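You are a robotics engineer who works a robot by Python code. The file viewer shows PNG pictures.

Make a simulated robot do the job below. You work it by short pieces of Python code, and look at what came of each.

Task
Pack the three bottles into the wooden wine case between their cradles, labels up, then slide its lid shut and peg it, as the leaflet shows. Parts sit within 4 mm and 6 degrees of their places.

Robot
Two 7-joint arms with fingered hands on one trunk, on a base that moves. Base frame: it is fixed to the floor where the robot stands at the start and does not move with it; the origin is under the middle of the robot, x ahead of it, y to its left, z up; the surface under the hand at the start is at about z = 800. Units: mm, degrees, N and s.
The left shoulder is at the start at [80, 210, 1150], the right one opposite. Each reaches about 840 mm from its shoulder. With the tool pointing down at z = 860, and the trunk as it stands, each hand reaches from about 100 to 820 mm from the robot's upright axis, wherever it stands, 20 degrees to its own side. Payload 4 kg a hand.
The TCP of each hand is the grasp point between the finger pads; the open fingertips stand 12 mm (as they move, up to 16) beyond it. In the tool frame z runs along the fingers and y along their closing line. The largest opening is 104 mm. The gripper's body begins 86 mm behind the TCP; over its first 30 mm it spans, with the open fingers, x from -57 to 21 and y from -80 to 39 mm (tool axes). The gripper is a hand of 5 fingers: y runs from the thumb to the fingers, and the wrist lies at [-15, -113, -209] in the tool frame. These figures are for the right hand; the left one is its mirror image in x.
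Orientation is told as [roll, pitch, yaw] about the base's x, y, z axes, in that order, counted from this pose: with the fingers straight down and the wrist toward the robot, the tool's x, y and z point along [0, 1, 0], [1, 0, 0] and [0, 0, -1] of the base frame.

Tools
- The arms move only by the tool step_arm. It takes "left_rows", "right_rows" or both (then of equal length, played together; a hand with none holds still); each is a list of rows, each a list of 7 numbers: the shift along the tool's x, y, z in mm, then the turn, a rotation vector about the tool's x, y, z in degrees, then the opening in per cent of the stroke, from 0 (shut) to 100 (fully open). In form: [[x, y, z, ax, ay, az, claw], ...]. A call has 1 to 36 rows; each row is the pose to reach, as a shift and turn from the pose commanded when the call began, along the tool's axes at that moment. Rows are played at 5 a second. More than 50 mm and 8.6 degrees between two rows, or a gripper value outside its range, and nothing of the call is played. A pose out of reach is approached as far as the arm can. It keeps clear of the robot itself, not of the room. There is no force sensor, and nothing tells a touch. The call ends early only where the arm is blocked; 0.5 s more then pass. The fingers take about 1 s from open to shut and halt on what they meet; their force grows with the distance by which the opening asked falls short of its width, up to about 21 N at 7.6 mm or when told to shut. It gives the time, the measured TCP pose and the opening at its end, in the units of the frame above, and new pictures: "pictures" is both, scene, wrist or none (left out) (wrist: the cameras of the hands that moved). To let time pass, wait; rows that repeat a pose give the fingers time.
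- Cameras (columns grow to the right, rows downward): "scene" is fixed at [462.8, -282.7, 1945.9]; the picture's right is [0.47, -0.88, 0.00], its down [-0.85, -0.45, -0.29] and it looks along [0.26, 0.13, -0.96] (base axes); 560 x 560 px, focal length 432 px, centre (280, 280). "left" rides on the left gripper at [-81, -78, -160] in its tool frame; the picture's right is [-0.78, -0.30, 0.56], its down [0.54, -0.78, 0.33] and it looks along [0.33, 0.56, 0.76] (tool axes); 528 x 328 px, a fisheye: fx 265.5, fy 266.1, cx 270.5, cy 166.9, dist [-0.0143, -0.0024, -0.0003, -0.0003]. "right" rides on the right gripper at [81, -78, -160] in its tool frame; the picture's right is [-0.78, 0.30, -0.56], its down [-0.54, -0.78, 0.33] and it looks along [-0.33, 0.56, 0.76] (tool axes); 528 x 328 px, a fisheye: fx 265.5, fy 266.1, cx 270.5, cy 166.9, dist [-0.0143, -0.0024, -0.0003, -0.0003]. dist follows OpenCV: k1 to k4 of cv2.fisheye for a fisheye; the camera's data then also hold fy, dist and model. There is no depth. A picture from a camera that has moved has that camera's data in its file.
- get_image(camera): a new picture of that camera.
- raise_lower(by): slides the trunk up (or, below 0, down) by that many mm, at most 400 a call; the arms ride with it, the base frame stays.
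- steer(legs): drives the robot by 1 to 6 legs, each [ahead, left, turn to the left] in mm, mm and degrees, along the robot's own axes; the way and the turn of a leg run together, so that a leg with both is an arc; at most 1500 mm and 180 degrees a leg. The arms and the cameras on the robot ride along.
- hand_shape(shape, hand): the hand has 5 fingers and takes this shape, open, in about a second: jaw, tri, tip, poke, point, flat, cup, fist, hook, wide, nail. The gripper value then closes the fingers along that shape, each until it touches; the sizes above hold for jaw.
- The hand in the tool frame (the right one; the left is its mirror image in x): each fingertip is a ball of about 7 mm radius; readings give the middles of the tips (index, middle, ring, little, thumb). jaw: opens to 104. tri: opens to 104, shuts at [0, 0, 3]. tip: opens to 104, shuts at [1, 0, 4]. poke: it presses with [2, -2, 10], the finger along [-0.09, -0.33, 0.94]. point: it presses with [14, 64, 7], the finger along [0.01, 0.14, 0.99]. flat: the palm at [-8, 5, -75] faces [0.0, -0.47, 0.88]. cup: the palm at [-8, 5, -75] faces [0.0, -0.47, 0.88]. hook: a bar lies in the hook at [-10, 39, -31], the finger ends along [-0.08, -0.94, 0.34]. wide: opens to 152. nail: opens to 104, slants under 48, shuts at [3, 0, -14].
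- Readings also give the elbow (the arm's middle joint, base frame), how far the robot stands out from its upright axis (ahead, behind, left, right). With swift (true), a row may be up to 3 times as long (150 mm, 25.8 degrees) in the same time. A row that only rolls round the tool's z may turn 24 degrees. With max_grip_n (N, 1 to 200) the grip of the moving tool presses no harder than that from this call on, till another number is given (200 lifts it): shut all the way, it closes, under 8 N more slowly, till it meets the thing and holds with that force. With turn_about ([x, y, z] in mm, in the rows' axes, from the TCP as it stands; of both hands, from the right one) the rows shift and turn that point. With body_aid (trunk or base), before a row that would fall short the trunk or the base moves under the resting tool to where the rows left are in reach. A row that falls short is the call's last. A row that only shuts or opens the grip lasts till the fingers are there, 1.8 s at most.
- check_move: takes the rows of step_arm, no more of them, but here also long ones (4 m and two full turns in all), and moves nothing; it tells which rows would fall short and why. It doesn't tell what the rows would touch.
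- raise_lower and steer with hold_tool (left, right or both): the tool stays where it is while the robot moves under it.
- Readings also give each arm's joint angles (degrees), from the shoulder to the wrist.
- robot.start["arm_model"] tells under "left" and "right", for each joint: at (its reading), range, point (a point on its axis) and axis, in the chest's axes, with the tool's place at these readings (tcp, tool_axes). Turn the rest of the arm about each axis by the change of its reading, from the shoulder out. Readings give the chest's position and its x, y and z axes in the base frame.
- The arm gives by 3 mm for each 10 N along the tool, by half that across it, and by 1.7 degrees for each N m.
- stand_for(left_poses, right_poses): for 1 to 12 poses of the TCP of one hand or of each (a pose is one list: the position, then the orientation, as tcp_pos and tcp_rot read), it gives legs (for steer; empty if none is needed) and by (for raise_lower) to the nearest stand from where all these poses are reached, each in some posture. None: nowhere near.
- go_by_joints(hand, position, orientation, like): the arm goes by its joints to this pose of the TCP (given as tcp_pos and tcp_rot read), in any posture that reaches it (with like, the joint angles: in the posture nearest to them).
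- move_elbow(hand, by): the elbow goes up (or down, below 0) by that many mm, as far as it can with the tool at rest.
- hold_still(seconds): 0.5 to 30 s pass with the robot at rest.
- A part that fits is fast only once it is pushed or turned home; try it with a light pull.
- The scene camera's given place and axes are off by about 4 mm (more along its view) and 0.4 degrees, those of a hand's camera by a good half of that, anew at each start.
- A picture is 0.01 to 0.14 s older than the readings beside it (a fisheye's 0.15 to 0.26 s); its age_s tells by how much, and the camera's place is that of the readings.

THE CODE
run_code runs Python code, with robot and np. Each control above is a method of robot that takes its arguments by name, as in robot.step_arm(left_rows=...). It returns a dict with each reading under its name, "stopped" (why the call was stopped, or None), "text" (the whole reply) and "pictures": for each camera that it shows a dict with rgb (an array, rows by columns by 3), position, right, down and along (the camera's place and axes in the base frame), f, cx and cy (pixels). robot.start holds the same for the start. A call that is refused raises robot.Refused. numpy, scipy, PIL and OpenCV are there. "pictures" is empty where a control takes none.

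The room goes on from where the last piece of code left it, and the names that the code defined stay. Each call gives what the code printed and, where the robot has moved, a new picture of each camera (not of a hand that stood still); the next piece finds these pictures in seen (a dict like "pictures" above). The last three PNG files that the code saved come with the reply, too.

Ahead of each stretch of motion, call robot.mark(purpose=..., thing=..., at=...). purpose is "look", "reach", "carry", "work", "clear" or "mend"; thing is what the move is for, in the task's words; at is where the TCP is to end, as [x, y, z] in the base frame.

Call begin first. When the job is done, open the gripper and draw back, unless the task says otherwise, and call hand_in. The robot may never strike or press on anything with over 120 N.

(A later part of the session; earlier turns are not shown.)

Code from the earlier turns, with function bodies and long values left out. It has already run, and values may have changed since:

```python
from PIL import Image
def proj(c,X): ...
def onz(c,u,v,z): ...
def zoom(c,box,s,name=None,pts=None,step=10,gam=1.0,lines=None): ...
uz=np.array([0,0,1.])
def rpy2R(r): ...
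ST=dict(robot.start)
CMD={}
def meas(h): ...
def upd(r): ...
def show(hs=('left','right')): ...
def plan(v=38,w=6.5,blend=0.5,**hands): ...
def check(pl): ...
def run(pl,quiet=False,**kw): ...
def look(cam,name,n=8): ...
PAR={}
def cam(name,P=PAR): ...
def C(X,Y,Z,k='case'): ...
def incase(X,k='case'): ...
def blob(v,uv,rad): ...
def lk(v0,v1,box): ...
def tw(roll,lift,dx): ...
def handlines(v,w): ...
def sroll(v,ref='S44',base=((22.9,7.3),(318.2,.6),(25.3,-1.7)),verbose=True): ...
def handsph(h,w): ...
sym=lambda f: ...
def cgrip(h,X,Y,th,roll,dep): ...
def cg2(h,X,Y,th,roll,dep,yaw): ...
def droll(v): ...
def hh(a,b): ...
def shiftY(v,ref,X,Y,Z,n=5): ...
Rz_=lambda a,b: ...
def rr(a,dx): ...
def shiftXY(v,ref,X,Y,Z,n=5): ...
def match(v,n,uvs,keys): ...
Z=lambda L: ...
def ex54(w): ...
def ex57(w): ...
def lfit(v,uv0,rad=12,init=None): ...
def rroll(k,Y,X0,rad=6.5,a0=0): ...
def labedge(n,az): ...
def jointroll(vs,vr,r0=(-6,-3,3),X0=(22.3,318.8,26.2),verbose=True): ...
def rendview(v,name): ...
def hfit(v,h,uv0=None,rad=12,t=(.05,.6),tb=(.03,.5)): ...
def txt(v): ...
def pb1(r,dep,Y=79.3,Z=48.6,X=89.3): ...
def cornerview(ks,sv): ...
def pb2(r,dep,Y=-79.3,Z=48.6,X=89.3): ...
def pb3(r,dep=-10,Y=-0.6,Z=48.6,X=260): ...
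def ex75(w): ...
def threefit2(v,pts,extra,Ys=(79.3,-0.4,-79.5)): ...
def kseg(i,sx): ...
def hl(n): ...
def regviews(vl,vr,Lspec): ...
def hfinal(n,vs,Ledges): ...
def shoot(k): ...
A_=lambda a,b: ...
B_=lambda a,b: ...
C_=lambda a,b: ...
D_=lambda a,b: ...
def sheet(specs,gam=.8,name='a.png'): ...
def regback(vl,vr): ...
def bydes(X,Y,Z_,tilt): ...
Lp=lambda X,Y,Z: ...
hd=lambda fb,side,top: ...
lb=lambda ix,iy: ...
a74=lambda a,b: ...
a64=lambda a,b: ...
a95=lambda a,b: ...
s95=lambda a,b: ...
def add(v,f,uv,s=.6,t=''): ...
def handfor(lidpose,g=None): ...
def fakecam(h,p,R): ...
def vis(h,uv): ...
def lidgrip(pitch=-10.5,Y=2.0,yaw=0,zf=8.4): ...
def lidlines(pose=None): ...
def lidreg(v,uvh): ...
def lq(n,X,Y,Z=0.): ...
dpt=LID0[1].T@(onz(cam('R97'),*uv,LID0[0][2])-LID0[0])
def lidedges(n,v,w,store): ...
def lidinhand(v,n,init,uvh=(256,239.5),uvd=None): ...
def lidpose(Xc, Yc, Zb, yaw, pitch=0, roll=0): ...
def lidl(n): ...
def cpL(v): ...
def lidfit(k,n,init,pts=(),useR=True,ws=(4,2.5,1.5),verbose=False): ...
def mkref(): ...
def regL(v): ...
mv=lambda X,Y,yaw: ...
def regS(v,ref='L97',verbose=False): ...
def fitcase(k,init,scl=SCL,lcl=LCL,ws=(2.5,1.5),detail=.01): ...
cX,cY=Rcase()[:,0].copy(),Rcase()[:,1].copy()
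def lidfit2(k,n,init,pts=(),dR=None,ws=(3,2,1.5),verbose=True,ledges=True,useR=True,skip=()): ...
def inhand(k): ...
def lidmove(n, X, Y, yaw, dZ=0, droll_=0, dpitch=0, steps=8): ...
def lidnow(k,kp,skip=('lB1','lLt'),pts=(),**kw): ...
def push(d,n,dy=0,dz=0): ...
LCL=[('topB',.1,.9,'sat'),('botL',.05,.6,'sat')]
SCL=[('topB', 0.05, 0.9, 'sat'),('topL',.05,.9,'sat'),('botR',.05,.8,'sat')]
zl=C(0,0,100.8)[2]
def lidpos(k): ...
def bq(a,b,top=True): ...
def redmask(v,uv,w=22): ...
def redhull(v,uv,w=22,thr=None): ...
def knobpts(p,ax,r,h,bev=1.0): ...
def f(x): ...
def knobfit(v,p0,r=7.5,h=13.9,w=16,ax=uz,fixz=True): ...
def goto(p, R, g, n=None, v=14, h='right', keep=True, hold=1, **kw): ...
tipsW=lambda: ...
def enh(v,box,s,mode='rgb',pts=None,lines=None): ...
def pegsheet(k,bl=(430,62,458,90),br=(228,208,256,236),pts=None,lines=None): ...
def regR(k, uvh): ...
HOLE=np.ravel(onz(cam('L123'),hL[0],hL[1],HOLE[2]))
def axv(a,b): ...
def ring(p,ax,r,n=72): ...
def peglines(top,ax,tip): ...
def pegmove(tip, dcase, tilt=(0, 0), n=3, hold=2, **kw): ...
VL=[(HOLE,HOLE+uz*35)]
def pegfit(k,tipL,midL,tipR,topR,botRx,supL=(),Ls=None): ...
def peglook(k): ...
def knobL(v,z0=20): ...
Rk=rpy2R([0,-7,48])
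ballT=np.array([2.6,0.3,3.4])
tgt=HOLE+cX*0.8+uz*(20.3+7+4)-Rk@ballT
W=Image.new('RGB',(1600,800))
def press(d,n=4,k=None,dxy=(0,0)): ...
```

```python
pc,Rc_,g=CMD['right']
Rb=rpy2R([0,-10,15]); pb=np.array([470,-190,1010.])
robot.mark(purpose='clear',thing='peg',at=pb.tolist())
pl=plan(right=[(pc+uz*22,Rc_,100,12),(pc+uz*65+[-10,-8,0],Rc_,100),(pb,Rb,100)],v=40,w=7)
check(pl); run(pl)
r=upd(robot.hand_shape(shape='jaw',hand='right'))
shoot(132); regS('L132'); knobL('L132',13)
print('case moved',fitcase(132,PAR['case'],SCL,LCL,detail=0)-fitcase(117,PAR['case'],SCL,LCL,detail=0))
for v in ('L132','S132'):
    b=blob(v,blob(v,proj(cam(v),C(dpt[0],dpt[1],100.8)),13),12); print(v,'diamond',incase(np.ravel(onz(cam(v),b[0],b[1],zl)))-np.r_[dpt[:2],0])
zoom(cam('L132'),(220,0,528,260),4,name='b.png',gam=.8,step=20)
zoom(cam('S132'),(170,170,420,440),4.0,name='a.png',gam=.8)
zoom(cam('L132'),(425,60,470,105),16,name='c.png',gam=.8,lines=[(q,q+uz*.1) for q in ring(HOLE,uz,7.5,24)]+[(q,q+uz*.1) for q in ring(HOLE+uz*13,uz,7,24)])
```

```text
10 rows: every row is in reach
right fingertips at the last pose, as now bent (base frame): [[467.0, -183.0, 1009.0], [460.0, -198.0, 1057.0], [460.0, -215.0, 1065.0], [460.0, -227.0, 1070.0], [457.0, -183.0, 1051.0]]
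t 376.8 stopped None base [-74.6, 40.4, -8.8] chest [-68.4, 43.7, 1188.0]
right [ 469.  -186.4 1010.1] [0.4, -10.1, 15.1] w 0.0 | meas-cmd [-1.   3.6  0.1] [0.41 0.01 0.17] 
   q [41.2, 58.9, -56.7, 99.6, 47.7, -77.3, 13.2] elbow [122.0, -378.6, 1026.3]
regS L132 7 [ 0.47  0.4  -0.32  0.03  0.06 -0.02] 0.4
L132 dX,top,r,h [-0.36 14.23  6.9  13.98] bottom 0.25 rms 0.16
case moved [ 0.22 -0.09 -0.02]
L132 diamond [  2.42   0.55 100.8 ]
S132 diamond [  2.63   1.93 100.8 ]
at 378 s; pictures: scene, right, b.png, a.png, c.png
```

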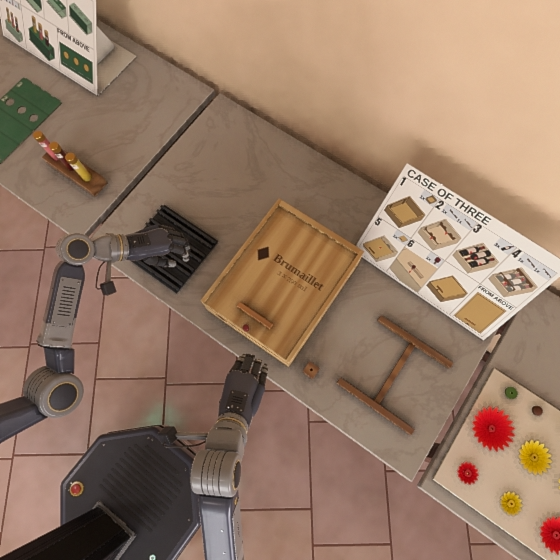

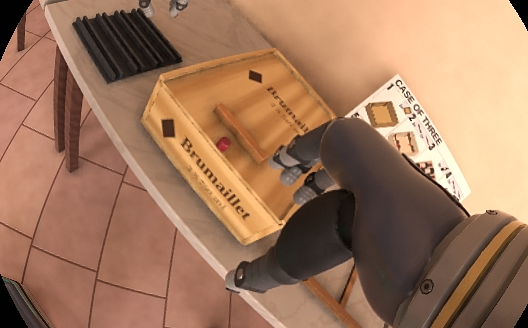

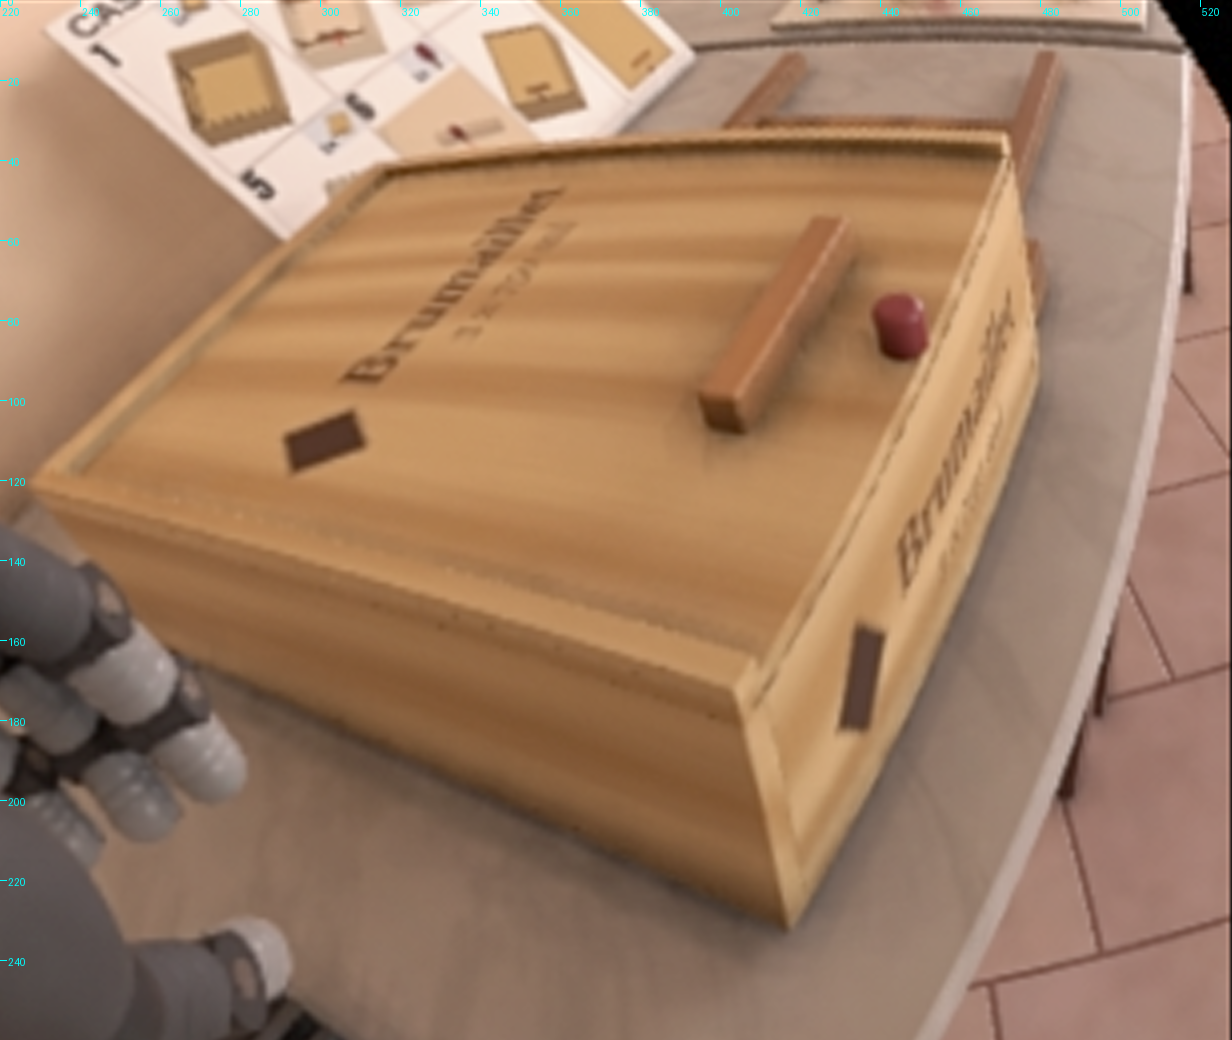

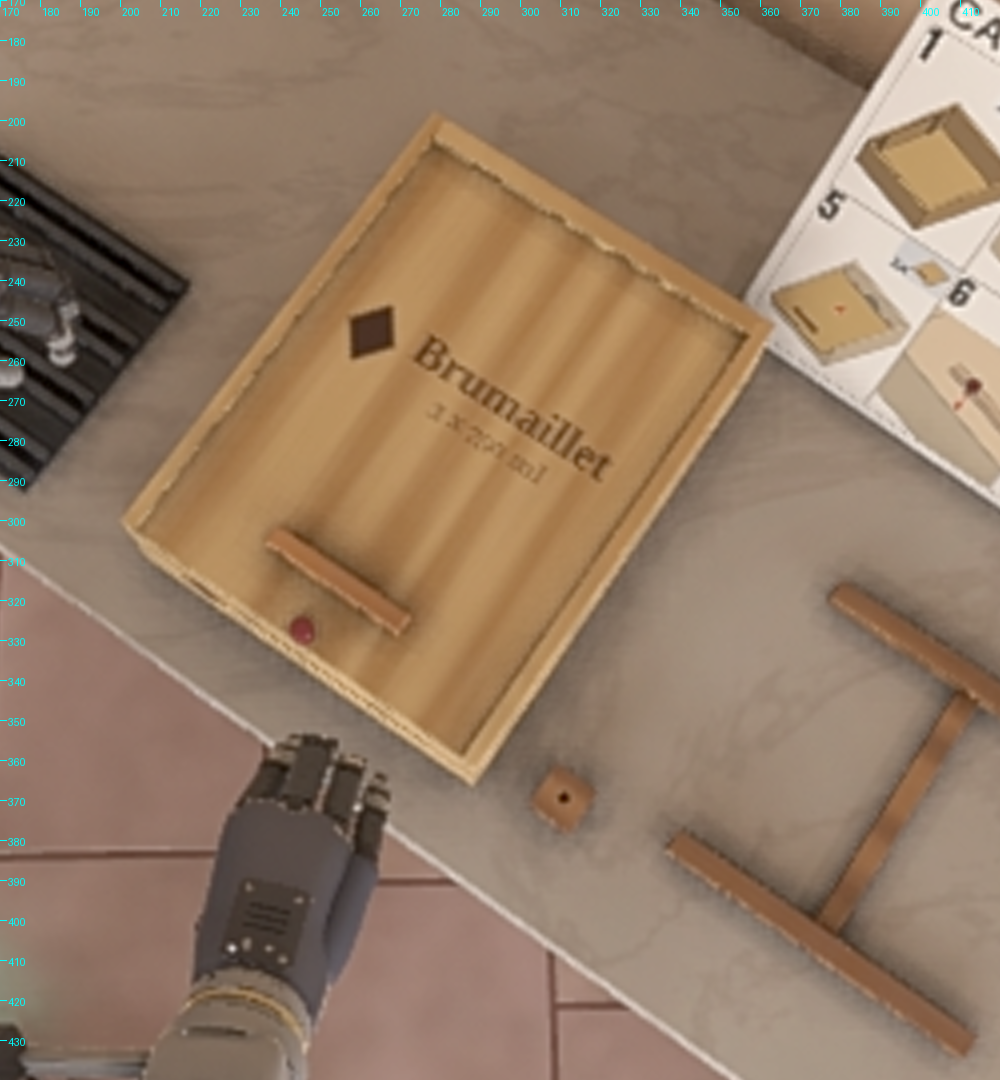

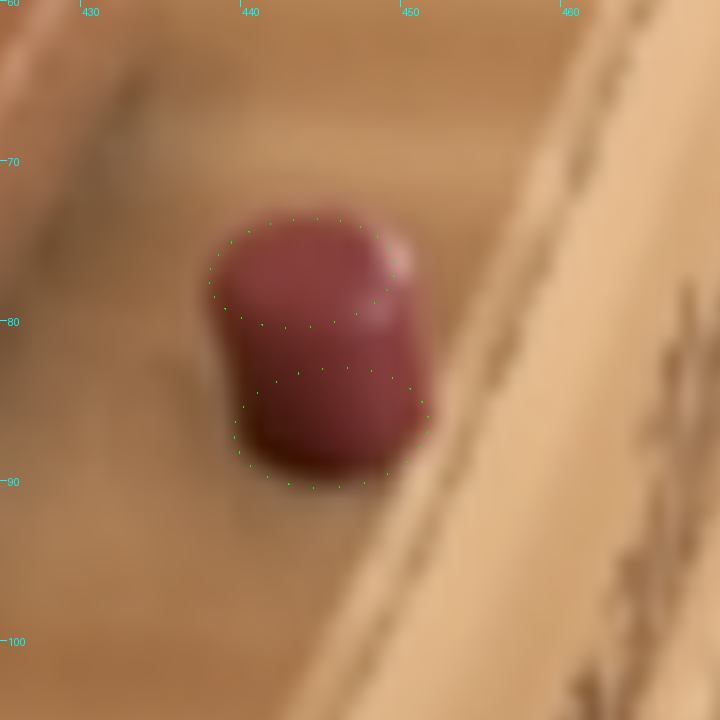

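```python
pl_=np.array([500,170,1020.]); Rl=rpy2R([0,-12,-20])
robot.mark(purpose='clear',thing='wine case',at=pl_.tolist())
pl=plan(left=[(pl_,Rl,100)],v=36,w=6)
r=check(pl)
if 'every row is in reach' in r['text']: run(pl)
show(); look('scene','S133',4)
print(lk('S132','S133',(250,240,330,300)),lk('S132','S133',(235,315,256,338)))
```

```text
8 rows: every row is in reach
left fingertips at the last pose, as now bent (base frame): [[517.0, 158.0, 1021.0], [523.0, 174.0, 1021.0], [528.0, 189.0, 1025.0], [533.0, 203.0, 1037.0], [484.0, 176.0, 1013.0]]
t 380.0 stopped None base [-74.6, 40.4, -8.8] chest [-68.2, 43.7, 1189.4]
left [ 500.9  170.6 1020.3] [0.0, -11.8, -20.1] w 100.1 | meas-cmd [0.9 0.6 0.3] [ 0.07  0.19 -0.1 ] 
   q [-20.2, 44.7, 36.8, 108.2, -3.1, -101.0, -31.5] elbow [205.3, 129.9, 965.2]
t 380.0 stopped None base [-74.6, 40.4, -8.8] chest [-68.2, 43.7, 1189.4]
left [ 500.9  170.6 1020.3] [0.0, -11.8, -20.1] w 100.1 | meas-cmd [0.9 0.6 0.3] [ 0.07  0.19 -0.1 ] 
   q [-20.2, 44.7, 36.8, 108.2, -3.1, -101.0, -31.5] elbow [205.3, 129.9, 965.2]
right [ 468.5 -186.8 1010.9] [0.4, -10.1, 15.2] w 97.7 | meas-cmd [-1.5  3.2  0.9] [0.41 0.01 0.27] 
   q [41.2, 58.9, -56.8, 99.4, 47.7, -77.2, 13.0] elbow [122.8, -380.1, 1024.4]
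(array([ 0.01, -0.  ], dtype=float32), 0.9996035348933943) (array([0.04, 0.03], dtype=float32), 0.9987427623717811)
at 381 s; pictures: scene, left
```

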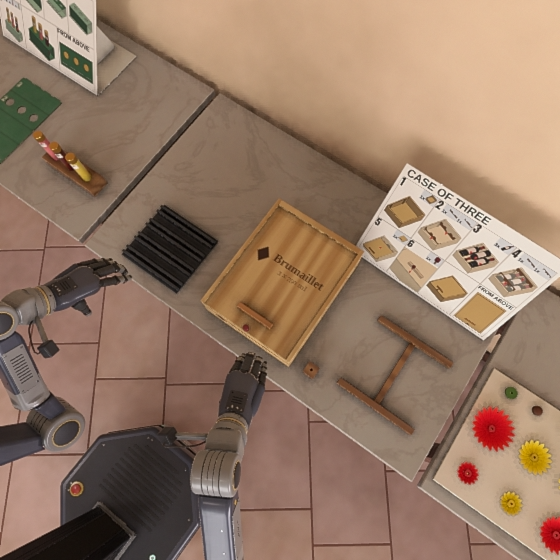

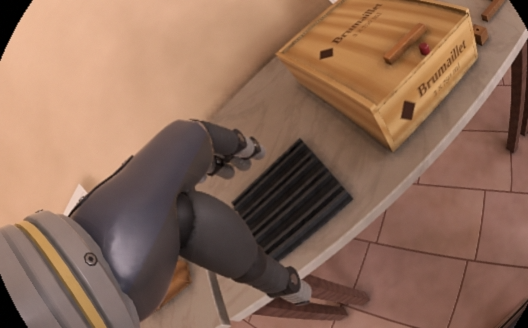

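Request:
hand_in()

```text
Handed in.
```

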